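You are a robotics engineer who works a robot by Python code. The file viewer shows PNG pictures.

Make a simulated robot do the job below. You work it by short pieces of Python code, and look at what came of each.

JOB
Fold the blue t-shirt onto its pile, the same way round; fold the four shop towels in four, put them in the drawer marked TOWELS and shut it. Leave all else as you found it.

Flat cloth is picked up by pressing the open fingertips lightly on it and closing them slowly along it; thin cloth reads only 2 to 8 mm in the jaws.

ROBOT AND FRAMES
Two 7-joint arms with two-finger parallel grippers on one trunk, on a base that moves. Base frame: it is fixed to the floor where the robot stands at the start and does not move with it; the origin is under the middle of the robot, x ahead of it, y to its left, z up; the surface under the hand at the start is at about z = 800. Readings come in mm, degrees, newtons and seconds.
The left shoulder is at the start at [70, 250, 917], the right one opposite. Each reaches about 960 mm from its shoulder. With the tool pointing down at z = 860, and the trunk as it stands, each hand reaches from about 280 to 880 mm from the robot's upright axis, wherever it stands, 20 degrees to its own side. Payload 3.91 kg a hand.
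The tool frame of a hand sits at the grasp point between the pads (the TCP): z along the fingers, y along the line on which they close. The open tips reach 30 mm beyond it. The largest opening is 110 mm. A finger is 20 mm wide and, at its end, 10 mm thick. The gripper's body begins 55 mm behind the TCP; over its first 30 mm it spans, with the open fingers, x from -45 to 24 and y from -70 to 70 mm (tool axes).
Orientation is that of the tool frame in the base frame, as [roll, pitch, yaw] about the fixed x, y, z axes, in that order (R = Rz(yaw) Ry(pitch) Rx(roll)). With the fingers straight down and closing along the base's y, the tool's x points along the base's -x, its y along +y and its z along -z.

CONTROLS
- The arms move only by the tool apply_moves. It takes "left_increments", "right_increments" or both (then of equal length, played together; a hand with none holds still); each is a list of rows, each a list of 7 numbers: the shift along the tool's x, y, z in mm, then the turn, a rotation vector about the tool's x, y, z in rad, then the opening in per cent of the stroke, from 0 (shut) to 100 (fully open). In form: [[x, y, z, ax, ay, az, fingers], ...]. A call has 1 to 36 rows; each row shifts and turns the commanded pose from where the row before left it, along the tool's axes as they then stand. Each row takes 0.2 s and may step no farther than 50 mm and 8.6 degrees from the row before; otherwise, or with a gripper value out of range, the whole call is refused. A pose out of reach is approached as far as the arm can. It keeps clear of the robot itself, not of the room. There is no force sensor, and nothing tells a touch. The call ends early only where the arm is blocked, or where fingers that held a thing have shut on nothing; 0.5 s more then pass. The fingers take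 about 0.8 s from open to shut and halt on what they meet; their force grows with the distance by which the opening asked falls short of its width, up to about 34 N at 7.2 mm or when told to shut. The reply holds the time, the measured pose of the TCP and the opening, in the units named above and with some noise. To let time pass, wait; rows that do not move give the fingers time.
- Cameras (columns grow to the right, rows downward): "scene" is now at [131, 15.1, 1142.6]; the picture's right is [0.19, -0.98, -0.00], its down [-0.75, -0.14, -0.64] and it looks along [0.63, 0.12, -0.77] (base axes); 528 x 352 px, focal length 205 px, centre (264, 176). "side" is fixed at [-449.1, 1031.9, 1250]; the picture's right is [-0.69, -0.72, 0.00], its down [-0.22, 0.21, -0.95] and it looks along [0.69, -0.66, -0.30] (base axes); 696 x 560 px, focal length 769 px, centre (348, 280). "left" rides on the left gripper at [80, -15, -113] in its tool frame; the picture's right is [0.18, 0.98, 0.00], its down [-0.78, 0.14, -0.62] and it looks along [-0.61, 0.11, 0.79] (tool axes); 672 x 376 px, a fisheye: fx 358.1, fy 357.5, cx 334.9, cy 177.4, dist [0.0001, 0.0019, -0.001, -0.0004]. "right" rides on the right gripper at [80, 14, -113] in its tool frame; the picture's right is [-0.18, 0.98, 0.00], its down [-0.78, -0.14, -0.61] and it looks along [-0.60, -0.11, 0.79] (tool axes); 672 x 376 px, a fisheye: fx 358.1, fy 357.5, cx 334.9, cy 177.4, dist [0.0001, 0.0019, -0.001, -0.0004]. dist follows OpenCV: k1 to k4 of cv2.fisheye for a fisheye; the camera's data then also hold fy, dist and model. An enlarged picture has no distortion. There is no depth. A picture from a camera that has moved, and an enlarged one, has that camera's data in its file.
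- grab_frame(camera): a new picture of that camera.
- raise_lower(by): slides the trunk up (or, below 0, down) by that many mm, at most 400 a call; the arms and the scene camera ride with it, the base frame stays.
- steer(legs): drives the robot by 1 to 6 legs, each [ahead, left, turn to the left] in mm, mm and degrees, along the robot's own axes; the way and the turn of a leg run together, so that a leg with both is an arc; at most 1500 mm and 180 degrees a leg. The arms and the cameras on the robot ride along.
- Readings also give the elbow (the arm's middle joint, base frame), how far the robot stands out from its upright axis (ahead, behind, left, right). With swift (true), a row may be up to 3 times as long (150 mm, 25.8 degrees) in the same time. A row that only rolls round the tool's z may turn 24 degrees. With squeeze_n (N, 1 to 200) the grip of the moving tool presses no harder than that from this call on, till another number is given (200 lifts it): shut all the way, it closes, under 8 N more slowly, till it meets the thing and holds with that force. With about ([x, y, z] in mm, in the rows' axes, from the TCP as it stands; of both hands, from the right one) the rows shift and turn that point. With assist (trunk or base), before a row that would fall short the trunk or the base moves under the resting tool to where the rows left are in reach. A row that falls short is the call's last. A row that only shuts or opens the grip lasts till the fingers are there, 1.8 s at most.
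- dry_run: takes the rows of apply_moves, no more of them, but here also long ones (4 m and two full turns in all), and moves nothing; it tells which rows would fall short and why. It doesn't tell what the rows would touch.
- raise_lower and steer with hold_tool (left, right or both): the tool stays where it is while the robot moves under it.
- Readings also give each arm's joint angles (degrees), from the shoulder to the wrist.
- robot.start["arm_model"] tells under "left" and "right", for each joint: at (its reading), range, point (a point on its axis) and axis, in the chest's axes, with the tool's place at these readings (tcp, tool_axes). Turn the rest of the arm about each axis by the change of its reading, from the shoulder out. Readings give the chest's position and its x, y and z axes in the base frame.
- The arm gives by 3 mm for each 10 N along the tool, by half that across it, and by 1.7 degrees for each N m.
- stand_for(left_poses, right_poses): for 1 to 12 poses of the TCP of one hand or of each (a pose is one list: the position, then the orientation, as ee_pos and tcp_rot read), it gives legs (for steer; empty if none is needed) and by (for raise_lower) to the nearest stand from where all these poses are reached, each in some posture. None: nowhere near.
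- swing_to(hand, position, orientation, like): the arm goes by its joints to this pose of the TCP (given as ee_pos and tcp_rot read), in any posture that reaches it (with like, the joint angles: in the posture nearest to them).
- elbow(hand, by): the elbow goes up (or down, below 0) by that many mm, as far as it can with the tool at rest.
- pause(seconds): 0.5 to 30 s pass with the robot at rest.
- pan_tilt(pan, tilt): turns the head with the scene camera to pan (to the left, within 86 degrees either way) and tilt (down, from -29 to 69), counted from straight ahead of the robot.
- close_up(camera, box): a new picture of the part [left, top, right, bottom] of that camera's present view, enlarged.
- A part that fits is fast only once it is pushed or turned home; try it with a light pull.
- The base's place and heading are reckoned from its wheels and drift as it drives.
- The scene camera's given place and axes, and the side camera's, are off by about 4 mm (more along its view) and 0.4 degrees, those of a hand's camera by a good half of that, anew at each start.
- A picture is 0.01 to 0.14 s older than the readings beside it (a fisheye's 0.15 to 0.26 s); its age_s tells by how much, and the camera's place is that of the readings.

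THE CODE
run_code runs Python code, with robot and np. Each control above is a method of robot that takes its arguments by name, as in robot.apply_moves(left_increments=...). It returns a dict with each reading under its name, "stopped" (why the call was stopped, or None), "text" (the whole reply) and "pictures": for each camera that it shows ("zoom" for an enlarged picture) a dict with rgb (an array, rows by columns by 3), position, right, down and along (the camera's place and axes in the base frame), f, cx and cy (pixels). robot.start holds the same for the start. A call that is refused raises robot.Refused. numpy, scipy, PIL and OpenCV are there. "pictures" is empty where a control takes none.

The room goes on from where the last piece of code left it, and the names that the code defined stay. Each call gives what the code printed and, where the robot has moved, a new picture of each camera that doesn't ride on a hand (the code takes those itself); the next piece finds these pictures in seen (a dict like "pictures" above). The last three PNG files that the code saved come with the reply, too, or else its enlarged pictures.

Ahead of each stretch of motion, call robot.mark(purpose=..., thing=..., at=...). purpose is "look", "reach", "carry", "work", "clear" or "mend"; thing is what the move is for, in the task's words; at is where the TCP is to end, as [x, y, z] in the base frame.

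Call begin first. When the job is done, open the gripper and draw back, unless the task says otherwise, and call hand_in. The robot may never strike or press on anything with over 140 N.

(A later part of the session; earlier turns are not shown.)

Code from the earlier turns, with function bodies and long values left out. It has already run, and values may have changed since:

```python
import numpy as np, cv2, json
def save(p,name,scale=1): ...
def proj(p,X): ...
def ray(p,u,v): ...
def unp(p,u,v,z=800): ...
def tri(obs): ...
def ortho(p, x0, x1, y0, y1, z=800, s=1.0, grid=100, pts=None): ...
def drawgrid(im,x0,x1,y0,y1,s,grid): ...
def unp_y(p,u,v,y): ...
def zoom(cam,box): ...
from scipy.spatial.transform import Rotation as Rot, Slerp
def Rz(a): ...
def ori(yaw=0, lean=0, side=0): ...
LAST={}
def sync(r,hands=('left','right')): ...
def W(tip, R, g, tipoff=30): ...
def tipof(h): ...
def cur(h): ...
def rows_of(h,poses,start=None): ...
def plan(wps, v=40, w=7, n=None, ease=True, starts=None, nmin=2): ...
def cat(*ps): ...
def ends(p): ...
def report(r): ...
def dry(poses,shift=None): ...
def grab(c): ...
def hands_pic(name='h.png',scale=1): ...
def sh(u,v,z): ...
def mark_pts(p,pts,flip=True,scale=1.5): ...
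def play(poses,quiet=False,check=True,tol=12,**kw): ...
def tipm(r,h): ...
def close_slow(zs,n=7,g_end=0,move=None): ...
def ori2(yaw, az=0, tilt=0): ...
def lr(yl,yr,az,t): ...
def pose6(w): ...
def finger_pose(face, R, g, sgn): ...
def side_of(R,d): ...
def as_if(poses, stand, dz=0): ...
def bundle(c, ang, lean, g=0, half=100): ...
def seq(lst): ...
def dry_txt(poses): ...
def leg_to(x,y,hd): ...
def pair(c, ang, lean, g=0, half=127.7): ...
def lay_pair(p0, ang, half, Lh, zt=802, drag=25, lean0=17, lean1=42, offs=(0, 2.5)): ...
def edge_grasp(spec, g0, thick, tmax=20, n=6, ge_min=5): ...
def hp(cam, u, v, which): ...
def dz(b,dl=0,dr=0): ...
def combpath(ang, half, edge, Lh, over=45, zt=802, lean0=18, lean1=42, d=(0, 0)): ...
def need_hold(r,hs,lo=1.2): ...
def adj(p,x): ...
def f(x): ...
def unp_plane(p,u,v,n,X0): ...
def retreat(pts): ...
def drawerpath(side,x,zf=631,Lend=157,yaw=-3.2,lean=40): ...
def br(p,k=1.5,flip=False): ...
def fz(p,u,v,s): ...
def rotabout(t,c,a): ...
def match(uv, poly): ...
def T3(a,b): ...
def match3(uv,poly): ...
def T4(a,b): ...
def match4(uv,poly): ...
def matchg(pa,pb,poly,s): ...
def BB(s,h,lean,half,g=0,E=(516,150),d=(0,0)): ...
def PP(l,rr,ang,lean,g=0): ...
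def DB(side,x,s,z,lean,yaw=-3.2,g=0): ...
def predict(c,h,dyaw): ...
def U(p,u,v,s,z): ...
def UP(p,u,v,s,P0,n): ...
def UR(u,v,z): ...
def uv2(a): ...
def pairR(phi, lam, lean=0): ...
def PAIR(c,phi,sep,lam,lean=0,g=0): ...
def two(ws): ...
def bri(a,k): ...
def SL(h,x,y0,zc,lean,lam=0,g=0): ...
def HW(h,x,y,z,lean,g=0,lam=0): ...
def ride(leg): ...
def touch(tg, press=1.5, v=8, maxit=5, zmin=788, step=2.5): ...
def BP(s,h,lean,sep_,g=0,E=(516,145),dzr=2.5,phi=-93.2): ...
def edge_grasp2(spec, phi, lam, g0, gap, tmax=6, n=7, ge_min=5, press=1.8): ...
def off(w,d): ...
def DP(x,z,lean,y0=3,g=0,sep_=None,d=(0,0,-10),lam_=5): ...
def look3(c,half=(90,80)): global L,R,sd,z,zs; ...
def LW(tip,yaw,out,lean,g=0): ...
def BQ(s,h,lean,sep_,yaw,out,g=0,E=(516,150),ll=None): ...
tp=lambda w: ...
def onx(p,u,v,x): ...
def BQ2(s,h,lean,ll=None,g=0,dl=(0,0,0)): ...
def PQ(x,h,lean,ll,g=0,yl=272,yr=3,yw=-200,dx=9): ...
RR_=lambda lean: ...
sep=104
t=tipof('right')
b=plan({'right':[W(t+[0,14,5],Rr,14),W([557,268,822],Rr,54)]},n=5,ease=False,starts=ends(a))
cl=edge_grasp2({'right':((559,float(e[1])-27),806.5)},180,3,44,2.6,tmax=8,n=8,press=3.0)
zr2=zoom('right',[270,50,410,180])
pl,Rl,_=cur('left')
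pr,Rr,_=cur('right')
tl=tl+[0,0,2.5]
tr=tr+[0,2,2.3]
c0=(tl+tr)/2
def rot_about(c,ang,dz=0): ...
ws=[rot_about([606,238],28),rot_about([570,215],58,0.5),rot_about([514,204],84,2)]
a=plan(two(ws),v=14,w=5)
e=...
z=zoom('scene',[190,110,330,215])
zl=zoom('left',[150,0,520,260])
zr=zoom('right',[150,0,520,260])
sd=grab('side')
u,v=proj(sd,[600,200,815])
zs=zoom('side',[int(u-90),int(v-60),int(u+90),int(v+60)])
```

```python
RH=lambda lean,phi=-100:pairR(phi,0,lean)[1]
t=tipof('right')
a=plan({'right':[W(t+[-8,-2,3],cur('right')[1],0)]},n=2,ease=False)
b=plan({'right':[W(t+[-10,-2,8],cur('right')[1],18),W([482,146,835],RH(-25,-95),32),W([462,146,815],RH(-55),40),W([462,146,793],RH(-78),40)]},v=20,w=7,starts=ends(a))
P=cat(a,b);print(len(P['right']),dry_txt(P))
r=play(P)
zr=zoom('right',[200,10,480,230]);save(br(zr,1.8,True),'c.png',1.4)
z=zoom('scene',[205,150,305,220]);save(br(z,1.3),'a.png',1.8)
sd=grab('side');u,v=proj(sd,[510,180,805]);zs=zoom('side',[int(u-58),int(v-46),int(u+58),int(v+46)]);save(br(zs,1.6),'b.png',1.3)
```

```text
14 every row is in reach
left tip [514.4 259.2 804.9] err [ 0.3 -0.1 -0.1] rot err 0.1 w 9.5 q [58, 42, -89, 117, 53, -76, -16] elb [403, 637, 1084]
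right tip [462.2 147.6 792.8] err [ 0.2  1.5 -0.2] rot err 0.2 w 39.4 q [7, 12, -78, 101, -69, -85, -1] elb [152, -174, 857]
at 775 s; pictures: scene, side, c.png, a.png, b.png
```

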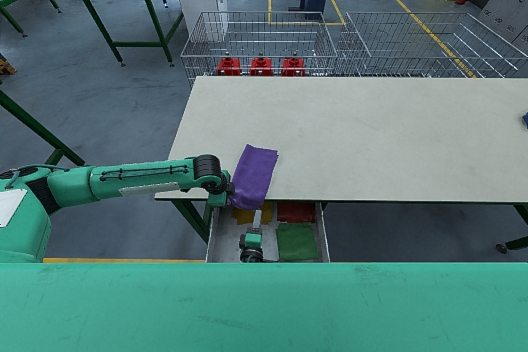

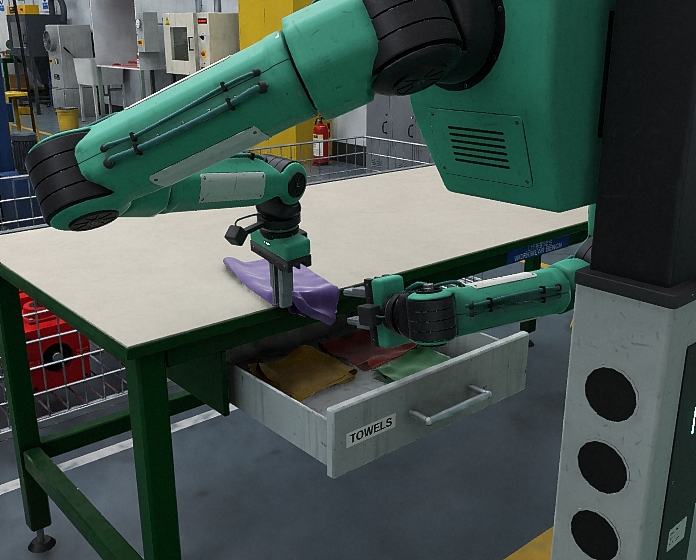

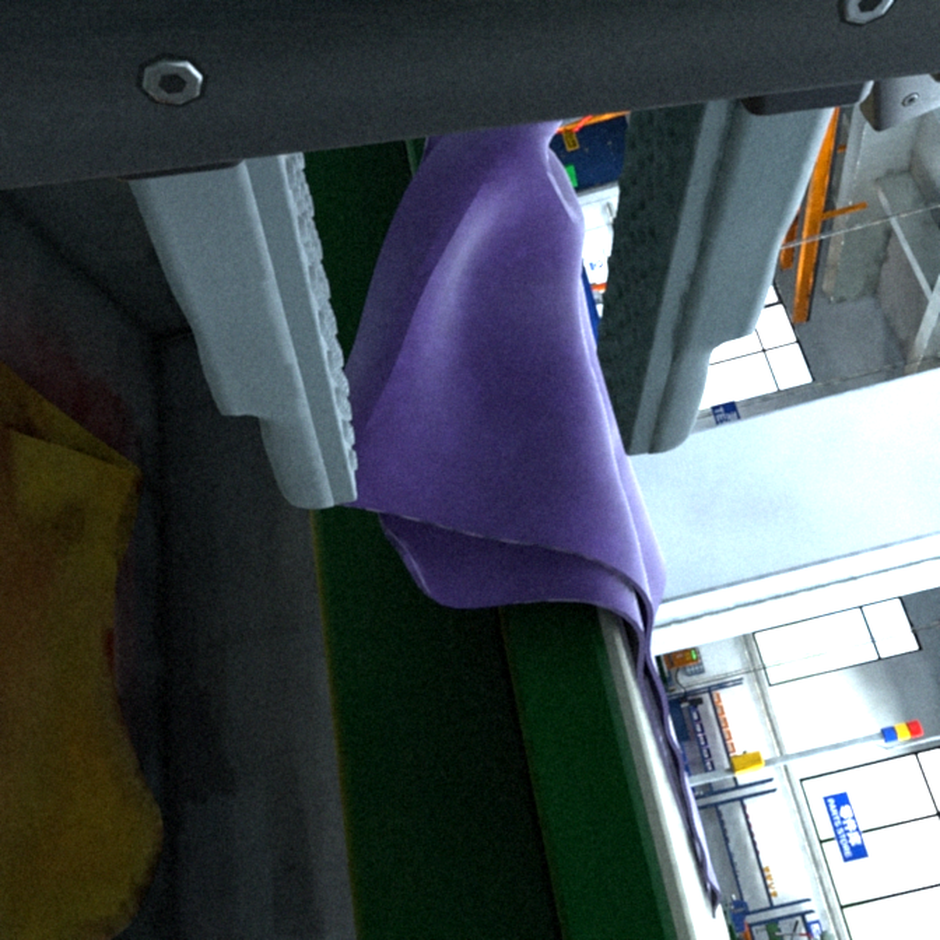

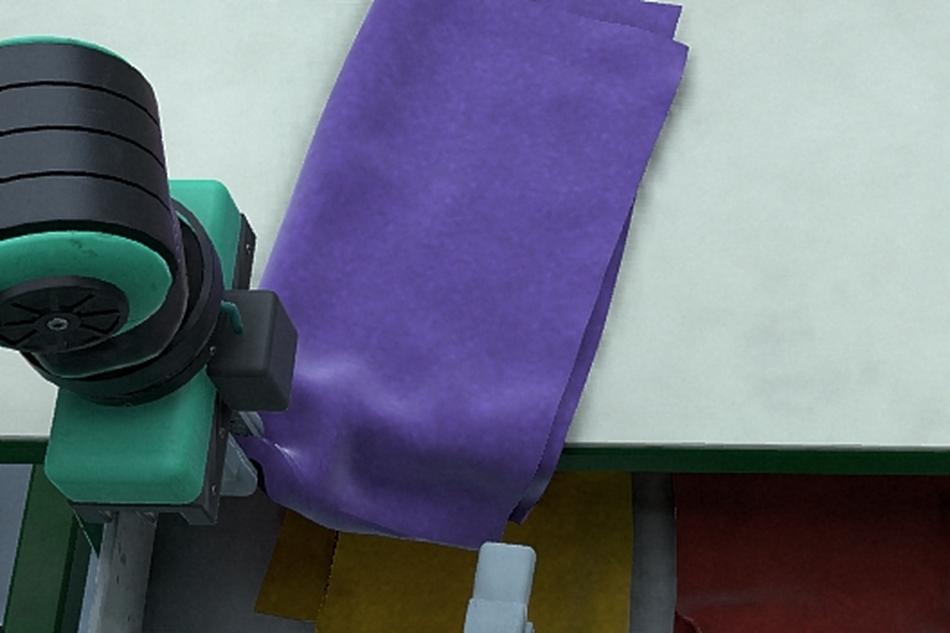

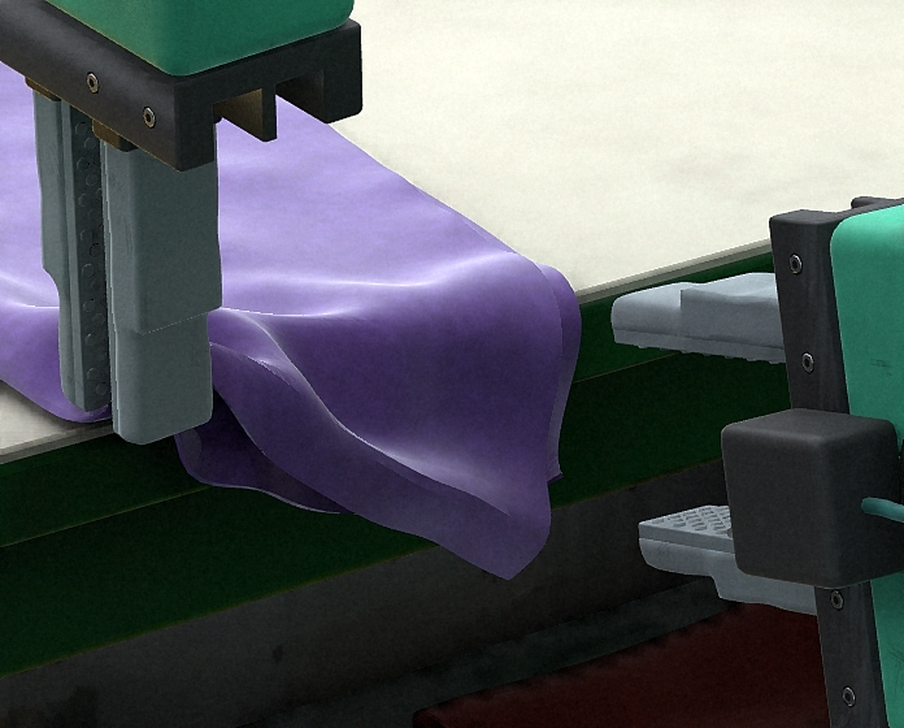

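```python
pm=np.array(LAST['right_ee_pos']);Rm=Rot.from_euler('xyz',LAST['right_tcp_rot'],degrees=True);g=LAST['right_gripper_width']
sgn=side_of(Rm,[0,0,-1])
fl=pm+Rm.apply([-10,sgn*g/2,30]);fu=pm+Rm.apply([-10,-sgn*g/2,30]);print(fl,fu)
os_=(proj(zs,fl)*1.3-np.array([639,524])+proj(zs,fu)*1.3-np.array([614,342]))/2
fc=pm+Rm.apply([0,-sgn*(g/2+5),30]);oc=proj(z,fc)*1.8-np.array([507,544]);print(os_,oc)
S2=lambda u,v:(zs,(u+os_[0])/1.3,(v+os_[1])/1.3);C2=lambda u,v:(z,(u+oc[0])/1.8,(v+oc[1])/1.8)
print('top corner',tri([S2(510,580),C2(500,549)]))
print('low corner',tri([S2(562,476),C2(522,523)]),tri([S2(562,476),fz(zr,380,515,1.4)]),tri([C2(522,523),fz(zr,380,515,1.4)]))
print('low side bend',tri([fz(zr,445,607,1.4),C2(543,493)]),'bench edge',unp(*C2(570,445),803))
print('top side at edge',tri([fz(zr,630,578,1.4),C2(553,435)]))
```

```text
[459.93362505 158.19273948 773.5547395 ] [467.92806415 156.74357556 812.10793479]
[39.13248263 12.37451912] [ 1.69574084 -2.06521532]
top corner (array([502.04260528, 152.67647176, 744.08843021]), [4.257230702067466, 4.257230702067463])
low corner (array([499.84801758, 141.50340509, 768.41330466]), [1.6624260669293172, 1.662426066929158]) (array([495.00715791, 148.04943042, 769.11616884]), [2.717260684712517, 2.7172606847124885]) (array([497.35526729, 144.81883937, 766.87753263]), [4.585259387416495, 4.585259387416463])
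low side bend (array([509.22718575, 132.01673214, 772.65930438]), [0.6583796497383325, 0.6583796497382817]) bench edge [515.2000535  120.17159776 803.        ]
top side at edge (array([517.04184989, 128.78085186, 807.79443825]), [1.9633926051340396, 1.9633926051339892])
at 775 s; pictures: none, as the robot has not moved
```

```python
Rs=RH(-72,-103);sgn=side_of(Rs,[0,0,-1])
FP=lambda x,z,g,y=155,R_=None:finger_pose([x,y,z],R_ or Rs,g,sgn)
robot.mark(purpose='reach',thing='purple shop towel',at=[490,158,800])
a=plan({'right':[FP(470,742,88,158),FP(490,735,94,158),FP(520,735,94,156),FP(512,757,72,156)]},v=14,w=6)
print(len(a['right']),dry_txt(a))
r=play(a)
zr=zoom('right',[170,10,500,250]);save(br(zr,1.8,True),'c.png',1.4)
sd=grab('side');u,v=proj(sd,[505,170,790]);zs=zoom('side',[int(u-58),int(v-46),int(u+58),int(v+46)]);save(br(zs,1.6),'b.png',1.3)
```

```text
9 every row is in reach
left tip [514.2 259.4 804.9] err [ 0.1  0.1 -0.1] rot err 0.1 w 9.5 q [58, 42, -89, 117, 54, -76, -16] elb [403, 637, 1083]
right tip [523.5 155.5 790.9] err [ 0.7  2.  -0.3] rot err 0.2 w 71.8 q [11, 8, -72, 98, -59, -84, -6] elb [183, -144, 856]
at 777 s; pictures: scene, side, c.png, b.png
```

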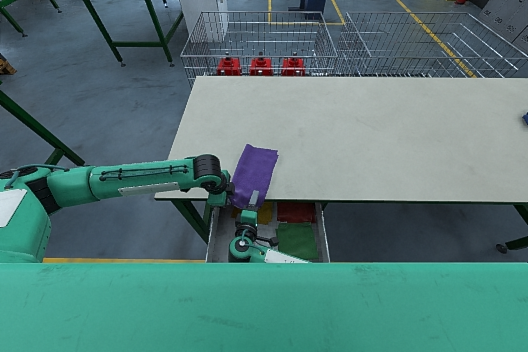

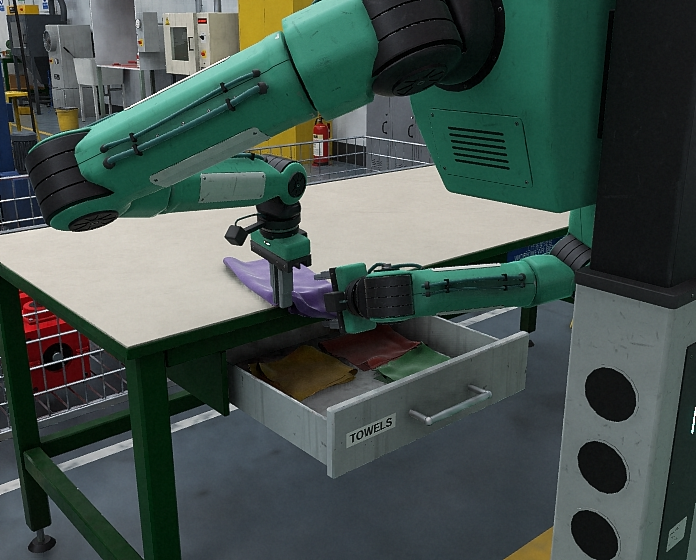

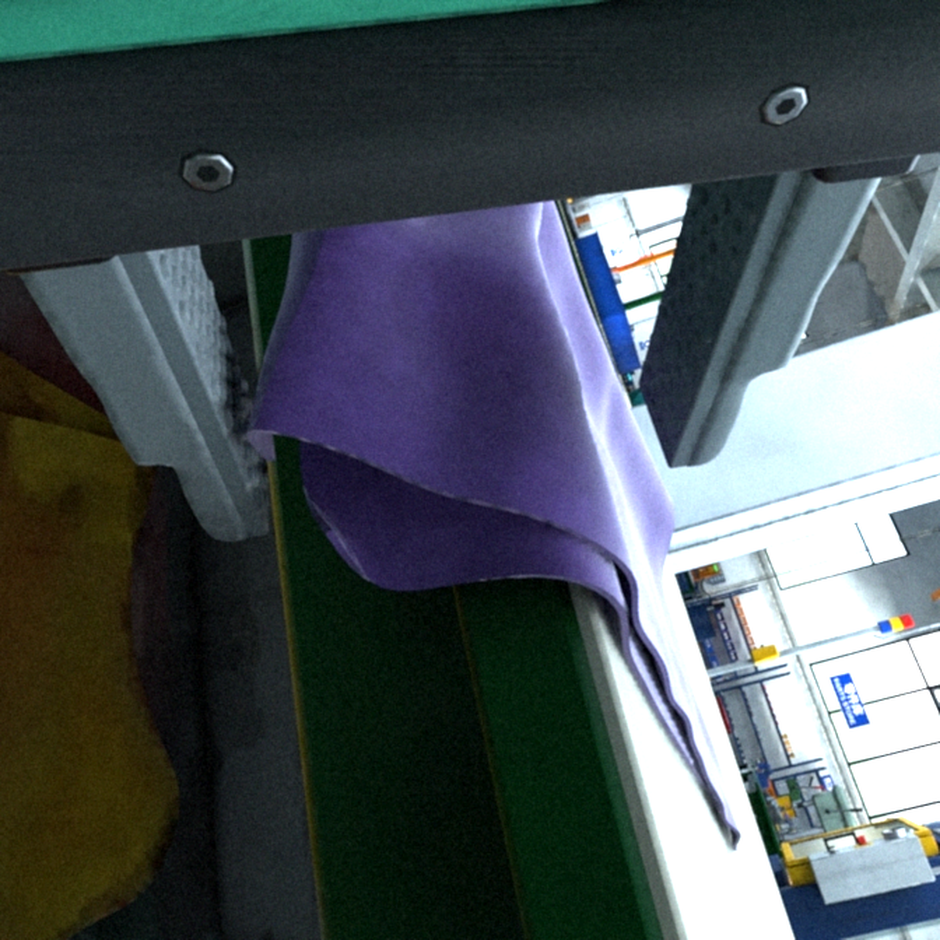

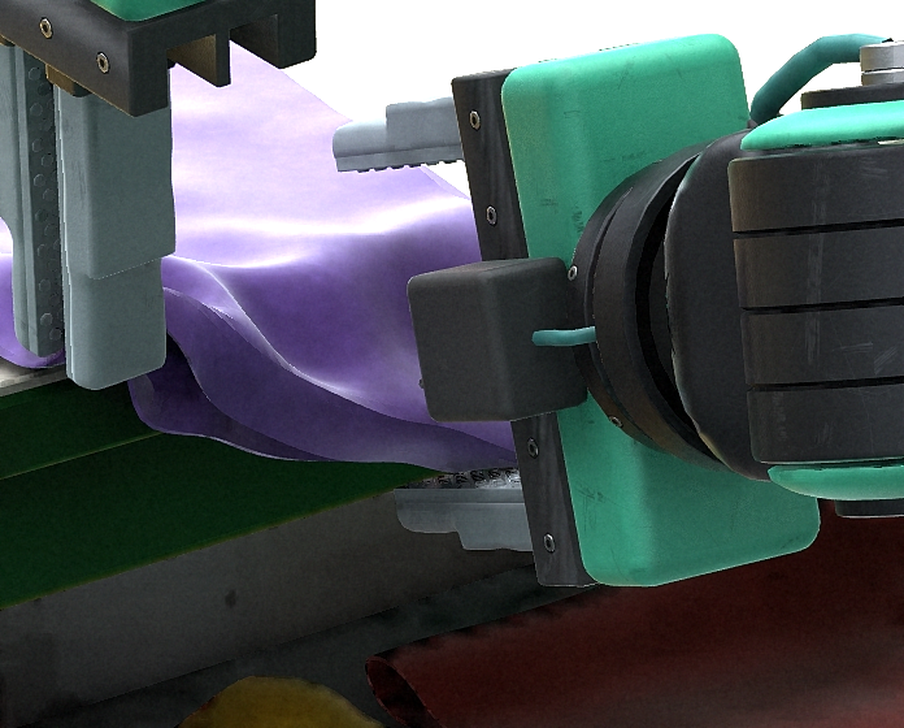

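```python
a=plan({'right':[FP(502,775,54,155),FP(495,790,38,154),FP(499,796,32,152),FP(508,797,28,150)]},v=9,w=6)
r=play(a)
zr=zoom('right',[220,30,460,230]);save(br(zr,1.8,True),'c.png',1.4)
z=zoom('scene',[215,165,295,220]);save(br(z,1.3),'a.png',1.8)
sd=grab('side');u,v=proj(sd,[505,170,800]);zs=zoom('side',[int(u-58),int(v-46),int(u+58),int(v+46)]);save(br(zs,1.6),'b.png',1.3)
```

```text
left tip [514.3 259.3 804.9] err [ 0.2  0.  -0.1] rot err 0.1 w 9.5 q [58, 42, -89, 117, 53, -76, -16] elb [403, 637, 1084]
right tip [512.8 152.1 810.1] err [ 0.6  3.  -0.2] rot err 0.2 w 27.8 q [10, 9, -72, 102, -59, -86, -8] elb [181, -150, 857]
at 779 s; pictures: scene, side, c.png, a.png, b.png
```

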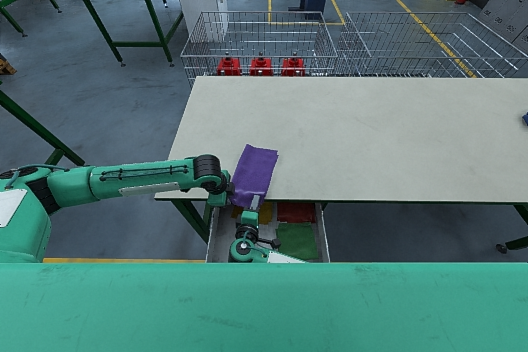

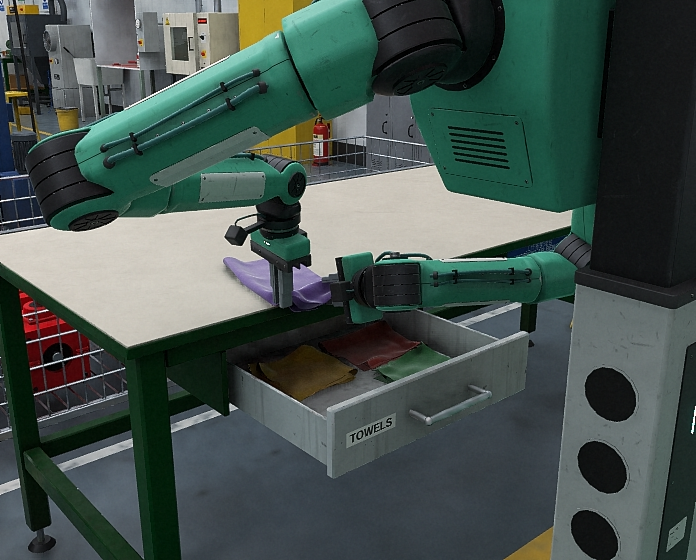

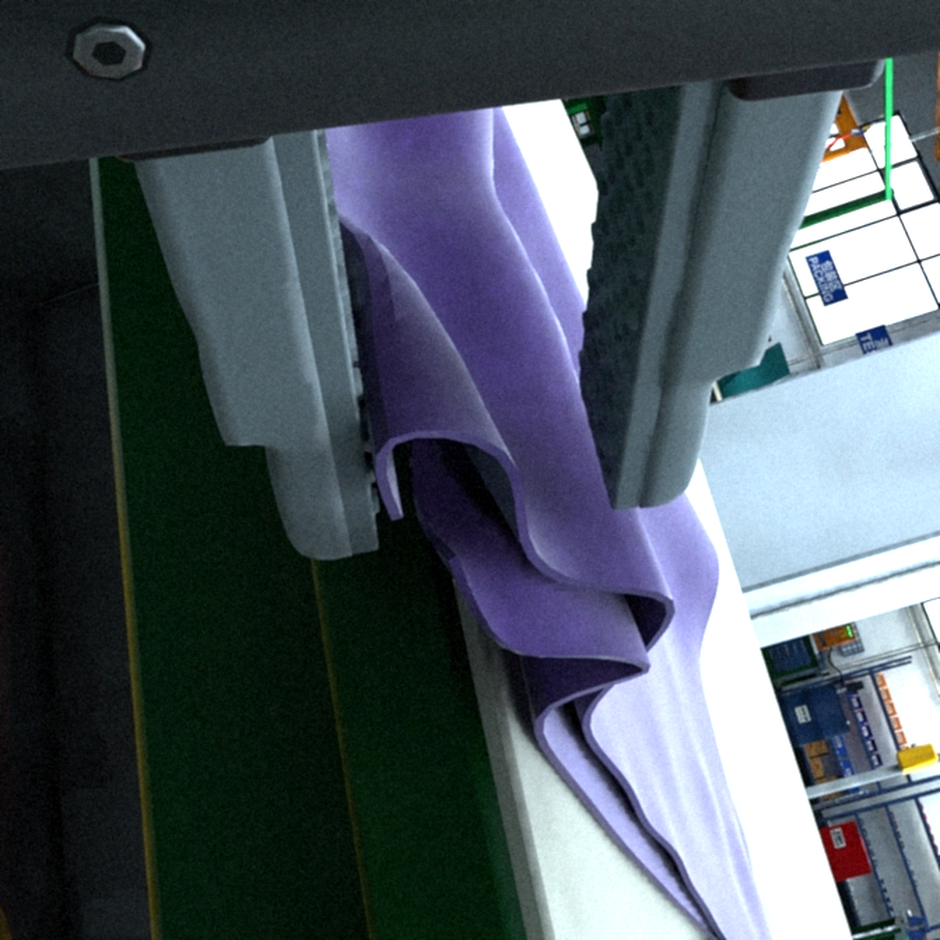

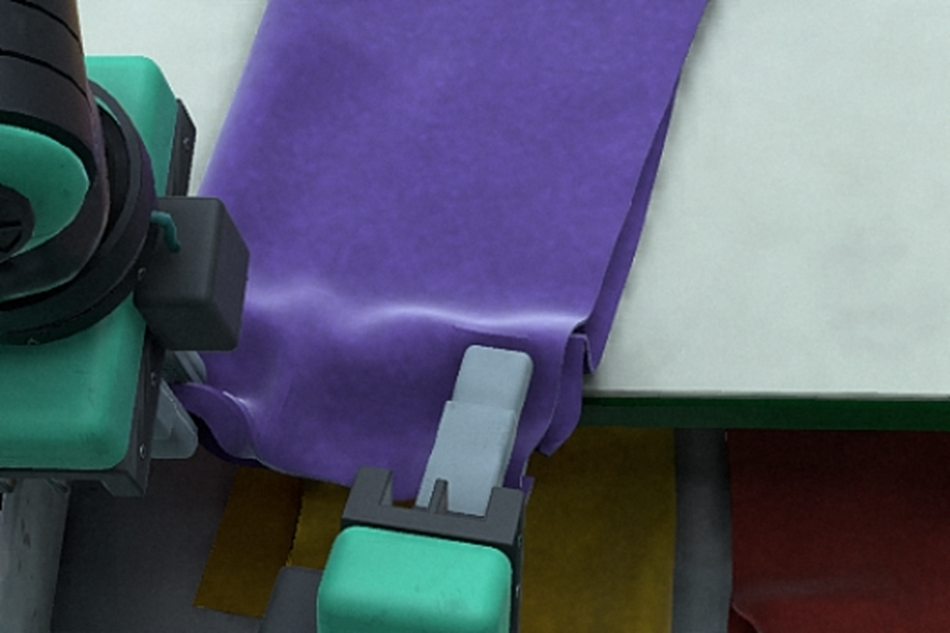

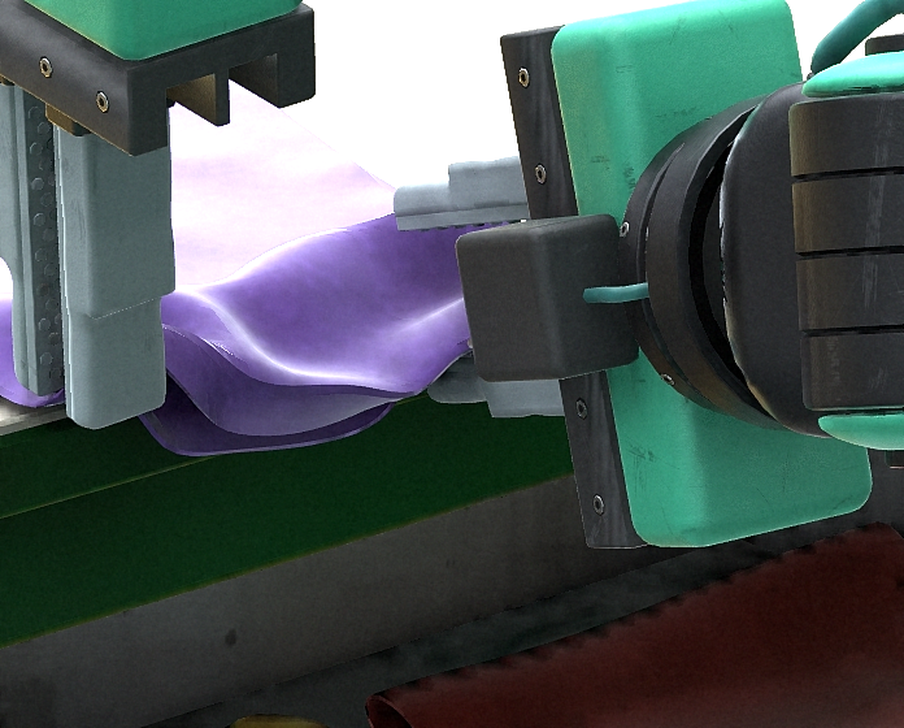

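```python
import inspect
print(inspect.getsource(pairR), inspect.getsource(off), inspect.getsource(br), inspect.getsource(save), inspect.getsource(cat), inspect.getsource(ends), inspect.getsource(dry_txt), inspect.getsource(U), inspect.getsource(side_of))
report(LAST)
print(sgn, sep, Rs.as_matrix().round(2))
look3(np.array([513,190,800]))
```

```text
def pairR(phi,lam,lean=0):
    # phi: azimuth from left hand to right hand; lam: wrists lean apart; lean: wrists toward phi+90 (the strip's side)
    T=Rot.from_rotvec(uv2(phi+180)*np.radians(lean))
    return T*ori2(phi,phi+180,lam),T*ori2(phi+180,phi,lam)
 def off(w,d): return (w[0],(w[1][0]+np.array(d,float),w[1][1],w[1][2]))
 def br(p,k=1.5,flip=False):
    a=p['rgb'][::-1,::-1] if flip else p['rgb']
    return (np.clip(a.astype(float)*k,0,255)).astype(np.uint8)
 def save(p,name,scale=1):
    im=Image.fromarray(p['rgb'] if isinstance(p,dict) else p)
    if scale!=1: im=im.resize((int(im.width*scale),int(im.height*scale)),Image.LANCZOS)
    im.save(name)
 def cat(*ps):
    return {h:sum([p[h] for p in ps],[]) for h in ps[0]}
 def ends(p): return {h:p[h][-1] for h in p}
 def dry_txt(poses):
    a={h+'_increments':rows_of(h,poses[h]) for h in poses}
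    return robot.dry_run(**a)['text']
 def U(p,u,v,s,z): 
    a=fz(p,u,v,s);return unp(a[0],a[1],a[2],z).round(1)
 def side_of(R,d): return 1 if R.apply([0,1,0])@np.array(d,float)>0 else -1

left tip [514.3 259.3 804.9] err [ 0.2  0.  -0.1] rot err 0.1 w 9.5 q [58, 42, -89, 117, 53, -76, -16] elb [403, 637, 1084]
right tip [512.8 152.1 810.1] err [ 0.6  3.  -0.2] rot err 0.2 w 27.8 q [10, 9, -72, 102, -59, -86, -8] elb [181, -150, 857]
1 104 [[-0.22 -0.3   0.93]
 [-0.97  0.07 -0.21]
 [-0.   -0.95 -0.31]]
at 779 s; pictures: a.png, b.png, c.png
```

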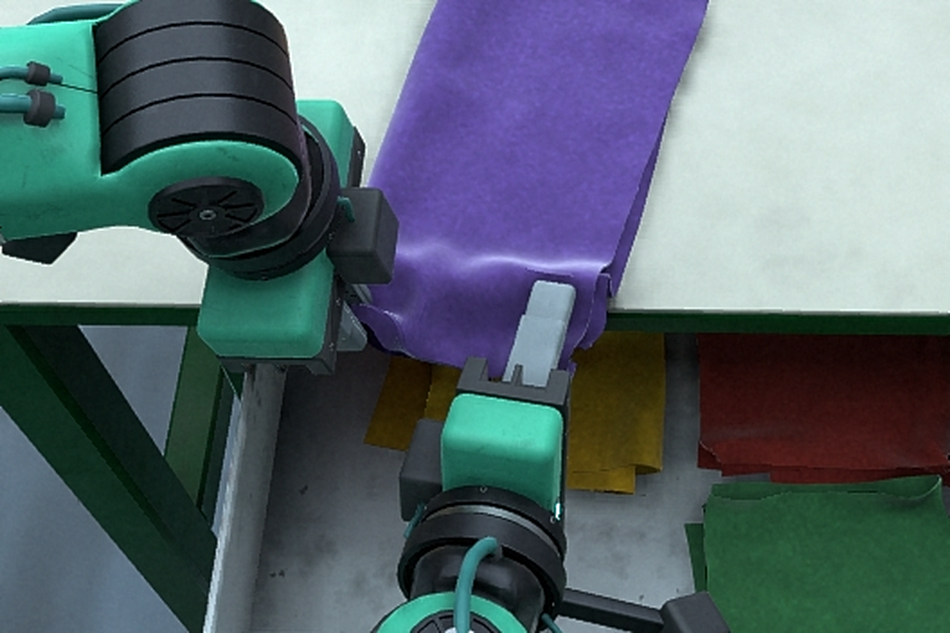

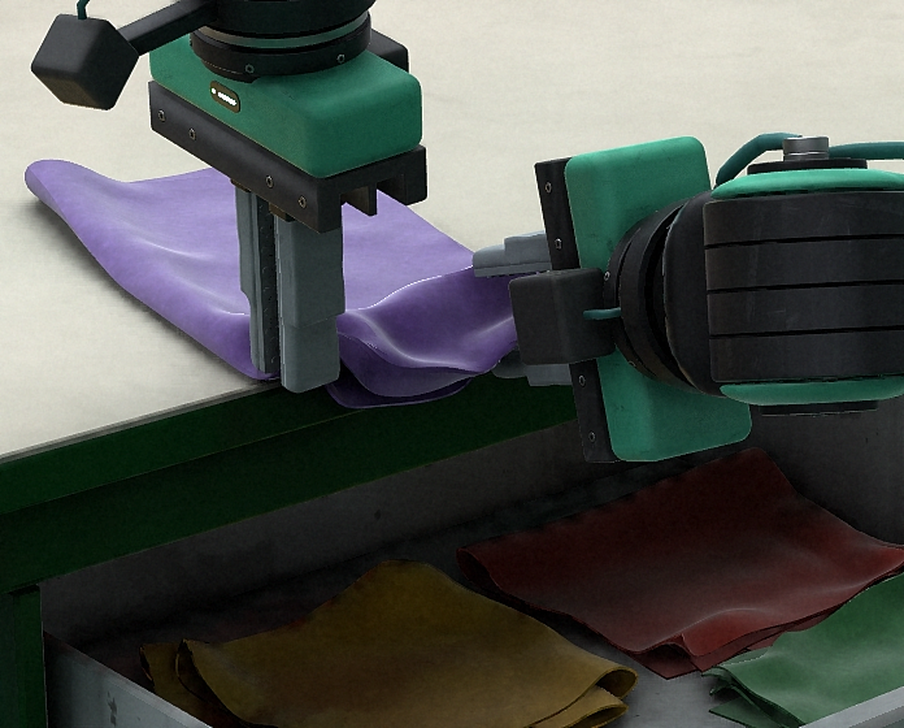

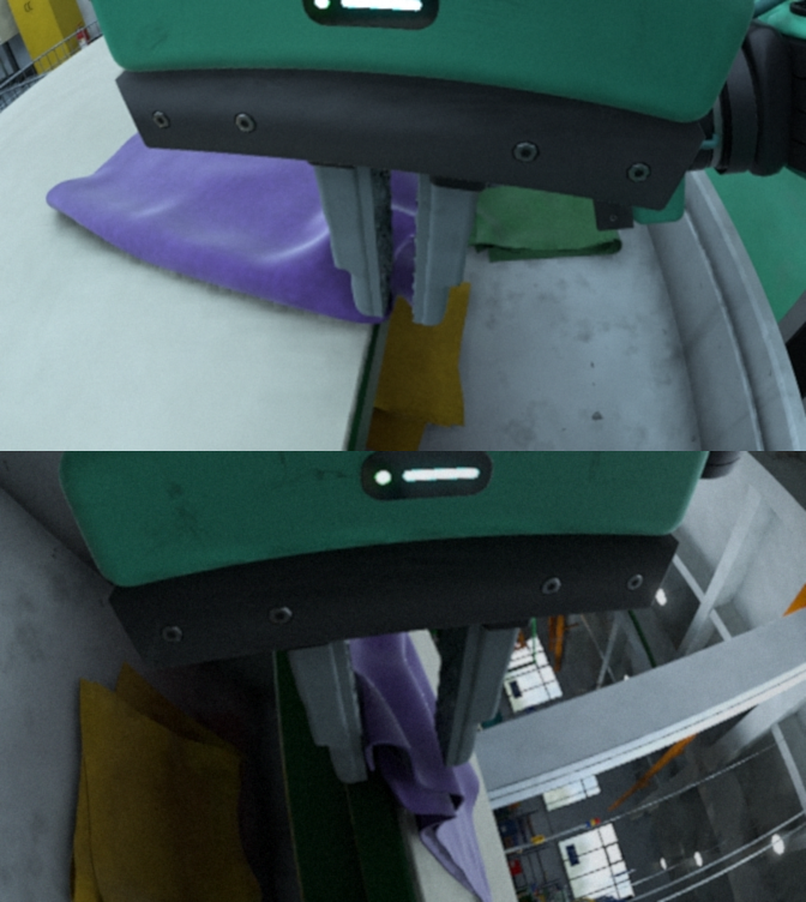

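```python
zr=zoom('right',[250,20,410,180]);save(np.rot90(br(zr,1.8,True),1),'a.png',2.2)
S=grab('scene');u,v=proj(S,[505,150,800]);z=zoom('scene',[int(u-33),int(v-22),int(u+33),int(v+22)]);save(br(z,1.6),'b.png',1.8)
print(zr['rgb'].shape)
```

```text
(672, 672, 3)
at 779 s; pictures: a.png, b.png
```

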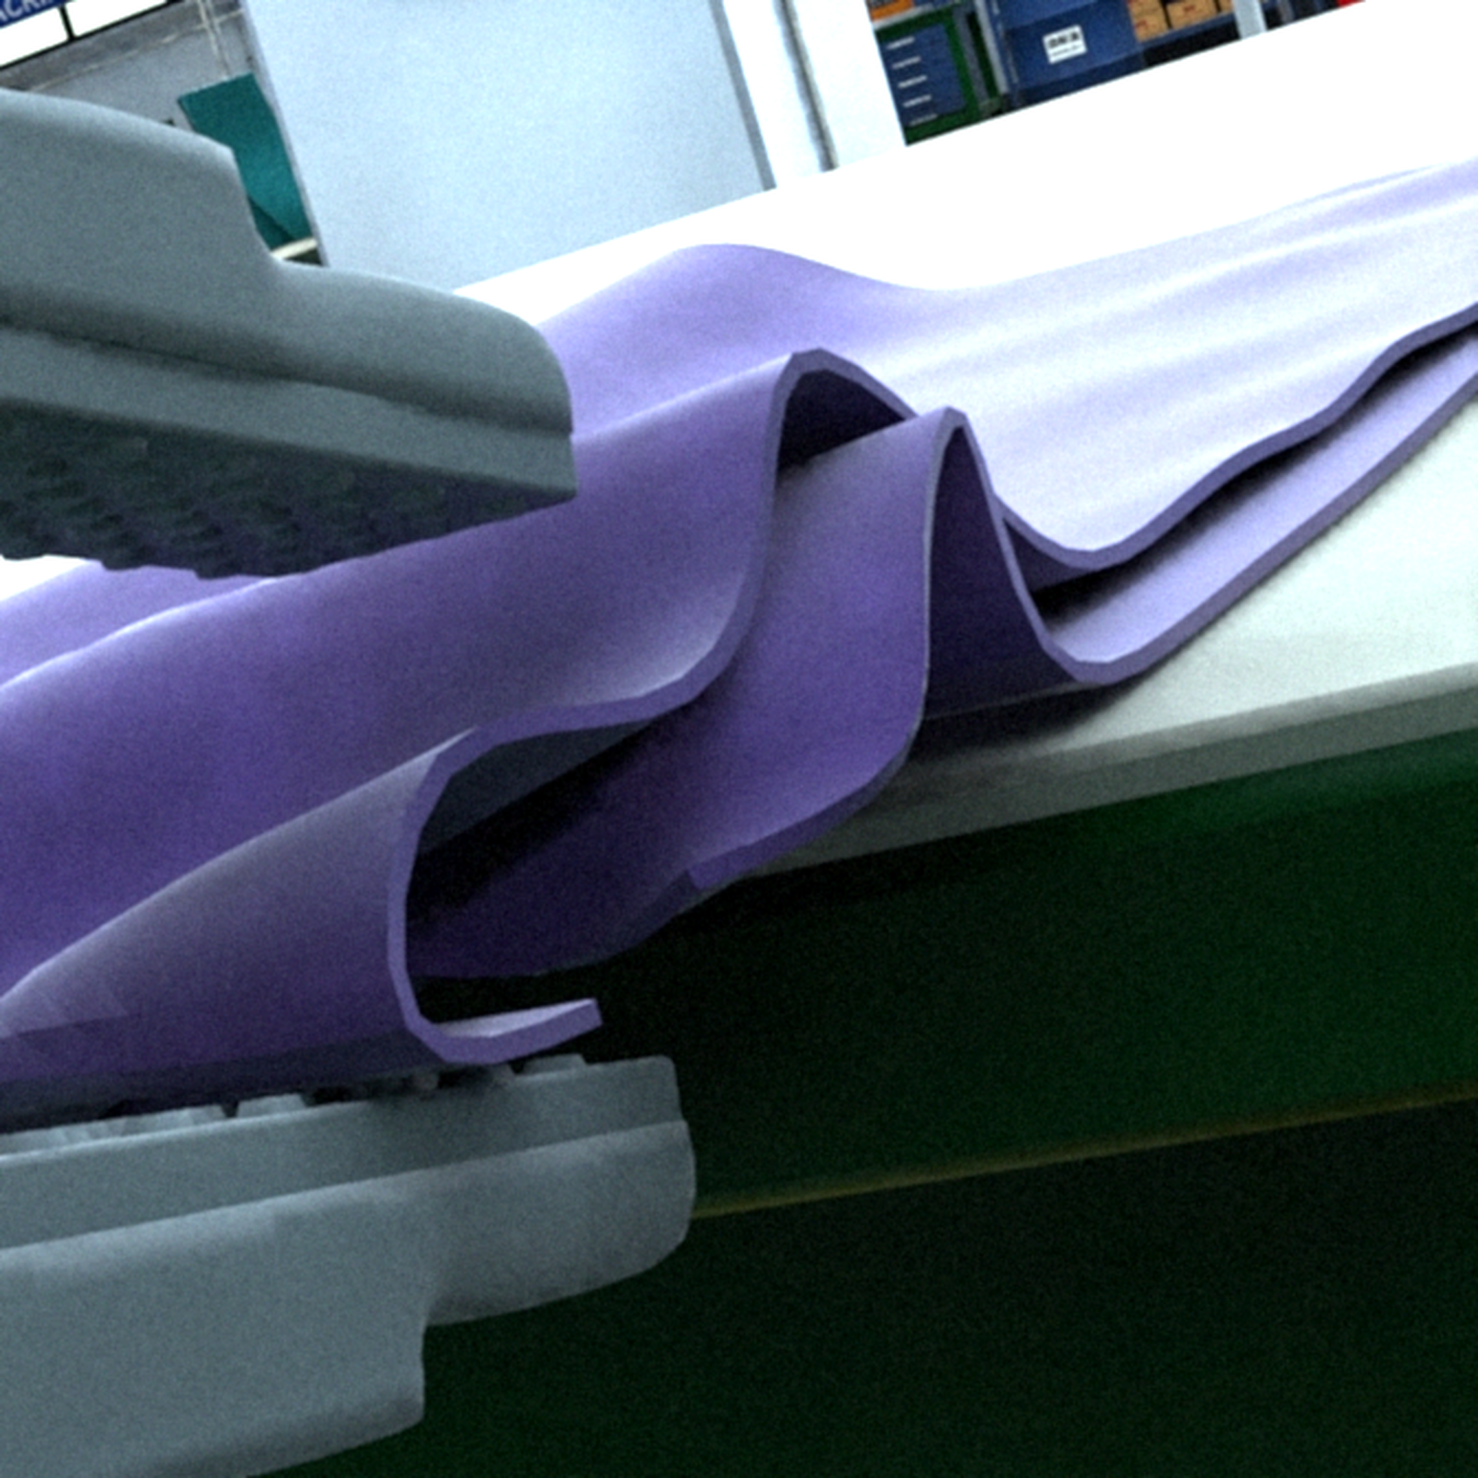

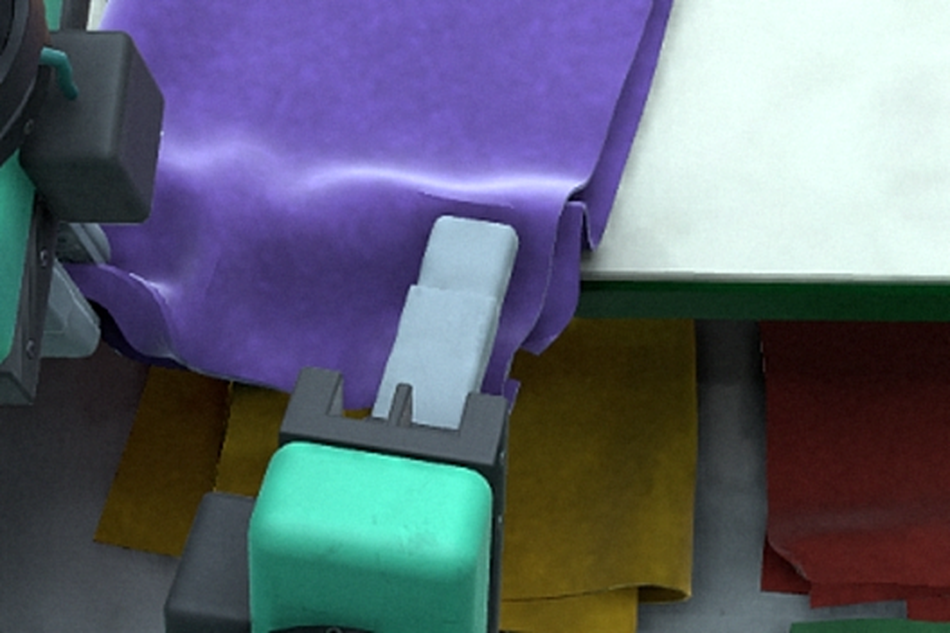

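```python
wps=[FP(510,798,18,150),FP(511,799.5,8,150),FP(511,801,0,150)]
robot.mark(purpose='reach',thing='purple shop towel',at=[float(v) for v in wps[-1][0]])
P=plan({'right':wps},n=7,ease=False)
P['right']+= [P['right'][-1]]*2
r=play(P)
zr=zoom('right',[250,20,410,180]);save(np.rot90(br(zr,1.8,True),1),'a.png',1.8)
S=grab('scene');u,v=proj(S,[505,170,800]);z=zoom('scene',[int(u-45),int(v-30),int(u+45),int(v+30)]);save(br(z,1.6),'b.png',1.8)
```

```text
left tip [514.1 259.6 804.8] err [-0.   0.3 -0.2] rot err 0.1 w 9.5 q [58, 42, -89, 117, 53, -76, -16] elb [403, 636, 1083]
right tip [511.7 152.4 805. ] err [0.6 2.4 3.6] rot err 0.8 w 3.5 q [10, 9, -73, 100, -60, -86, -7] elb [179, -149, 857]
at 781 s; pictures: scene, side, a.png, b.png
```

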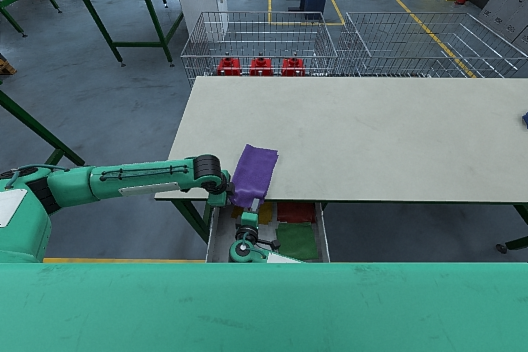

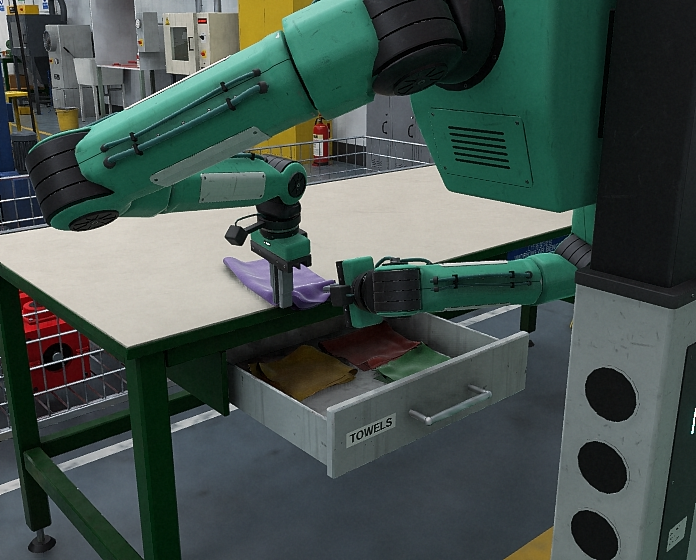

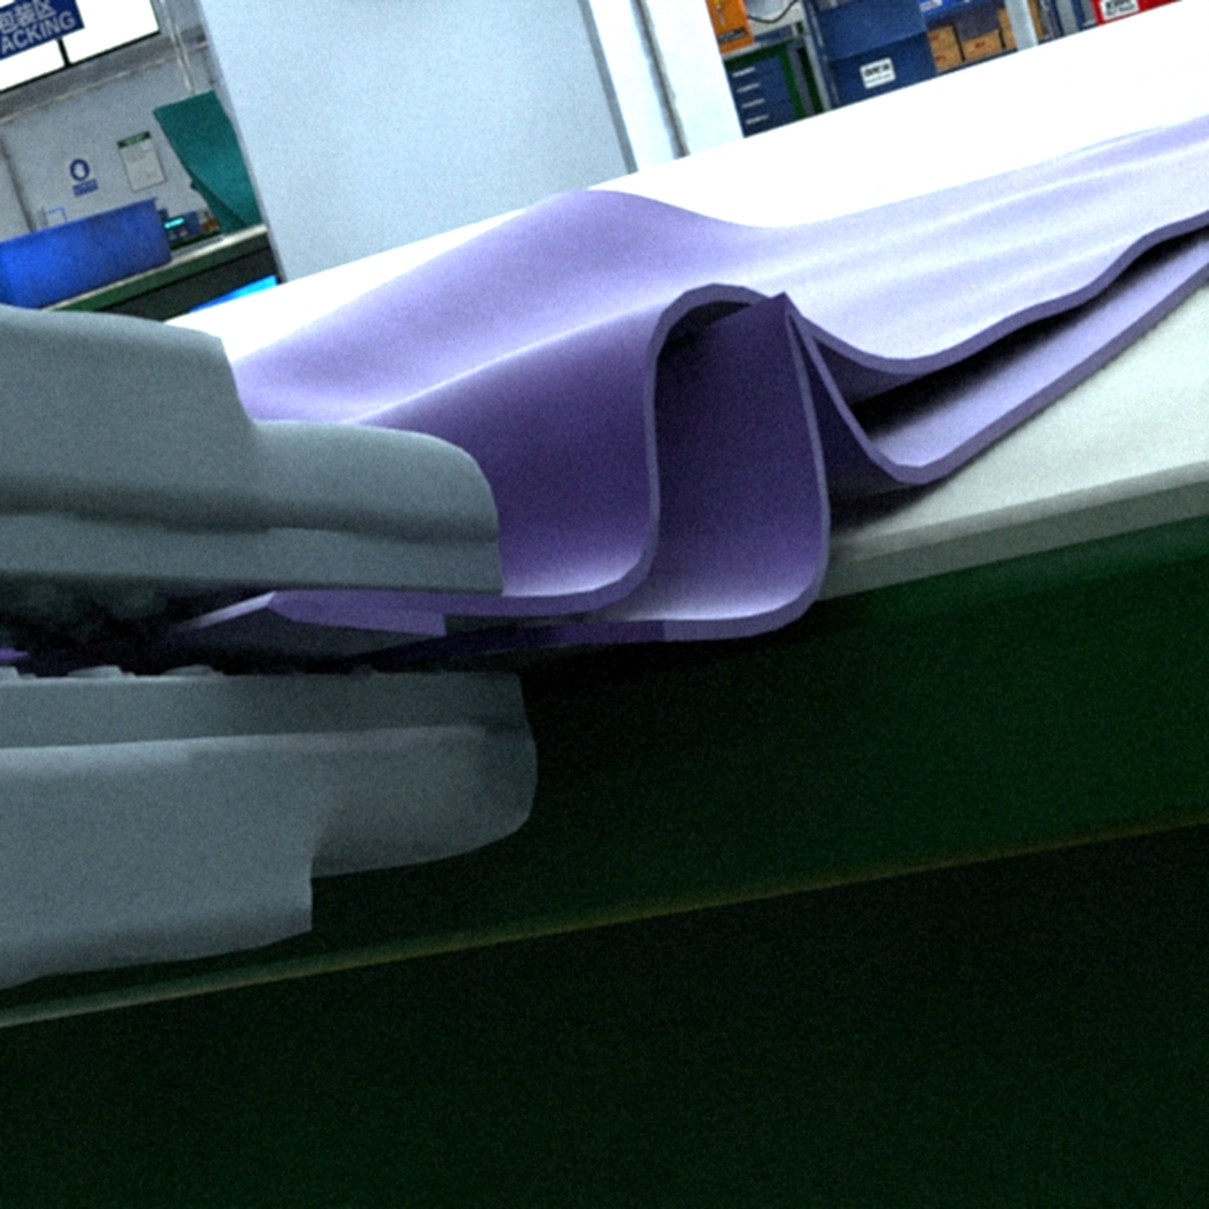

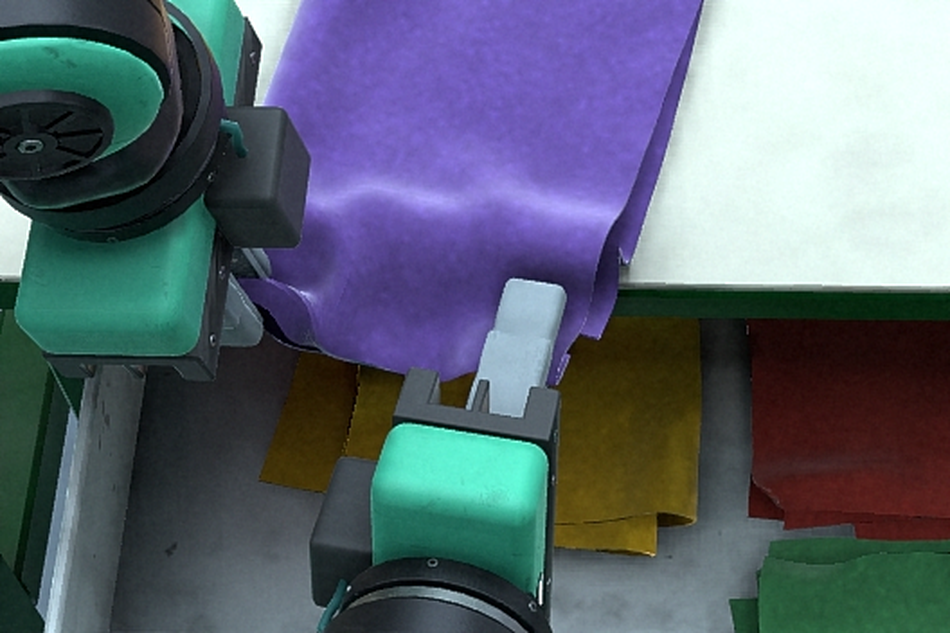

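```python
sep=110
def PW(x,z,leanL,leanR,y0=205,lamR=5,lamL=5,phi=-93.2,d=(0,0,0)):
    a=PAIR([x,y0,z],phi,sep,lamL,leanL)[0];b=PAIR([x,y0,z],phi,sep,lamR,leanR)[1]
    return off((a,b),d)
ws=[PW(505,820,0,-66,lamR=0,lamL=1,phi=-95),PW(494,850,-3,-52,lamR=2,lamL=3,phi=-95),PW(486,895,-6,-34,lamR=4),PW(482,950,-8,-16)]
# keep the right hand's own heading at first
t0=PW(505,820,0,-66,lamR=0,lamL=1,phi=-93)
ws[0]=(t0[0],W(tp(t0[1]) if False else np.array([502,150,821]),RH(-66,-101),0))
P=plan(two(ws),v=25,w=6)
print(len(P['left']),dry_txt(P))
for w_ in ws: print([(x[0]+x[1].apply([0,0,30])).round(0) for x in w_])
```

```text
12 every row is in reach
[array([508., 260., 820.]), array([502., 150., 821.])]
[array([499., 260., 850.]), array([489., 150., 850.])]
[array([489., 260., 895.]), array([483., 150., 895.])]
[array([485., 260., 950.]), array([479., 150., 950.])]
at 781 s; pictures: scene, side
```

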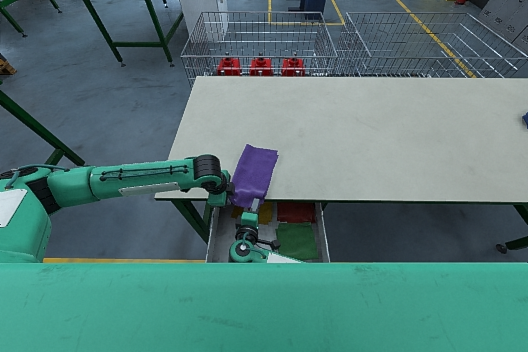

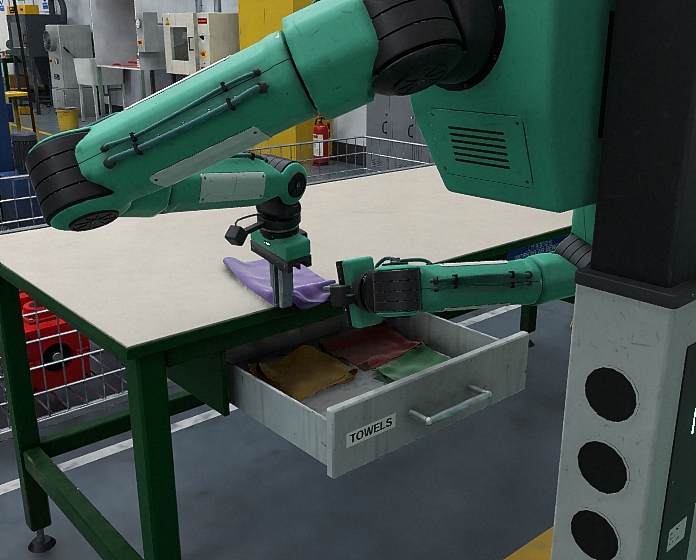

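```python
robot.mark(purpose='carry',thing='purple shop towel',at=[float(v) for v in ws[-1][1][0]])
r=play(P)
look3(np.array([500,205,880]),half=(110,100))
```

```text
left tip [485.1 260.3 950.3] err [0.1 0.6 0.3] rot err 0.5 w 9.5 q [69, 45, -81, 132, 67, -89, -6] elb [419, 650, 1142]
right tip [479.3 152.7 949.7] err [ 0.3  2.7 -0.3] rot err 0.3 w 2.7 q [73, 18, -89, 123, 57, -94, 13] elb [468, -229, 1136]
at 786 s; pictures: scene, side, a.png, b.png, c.png
```

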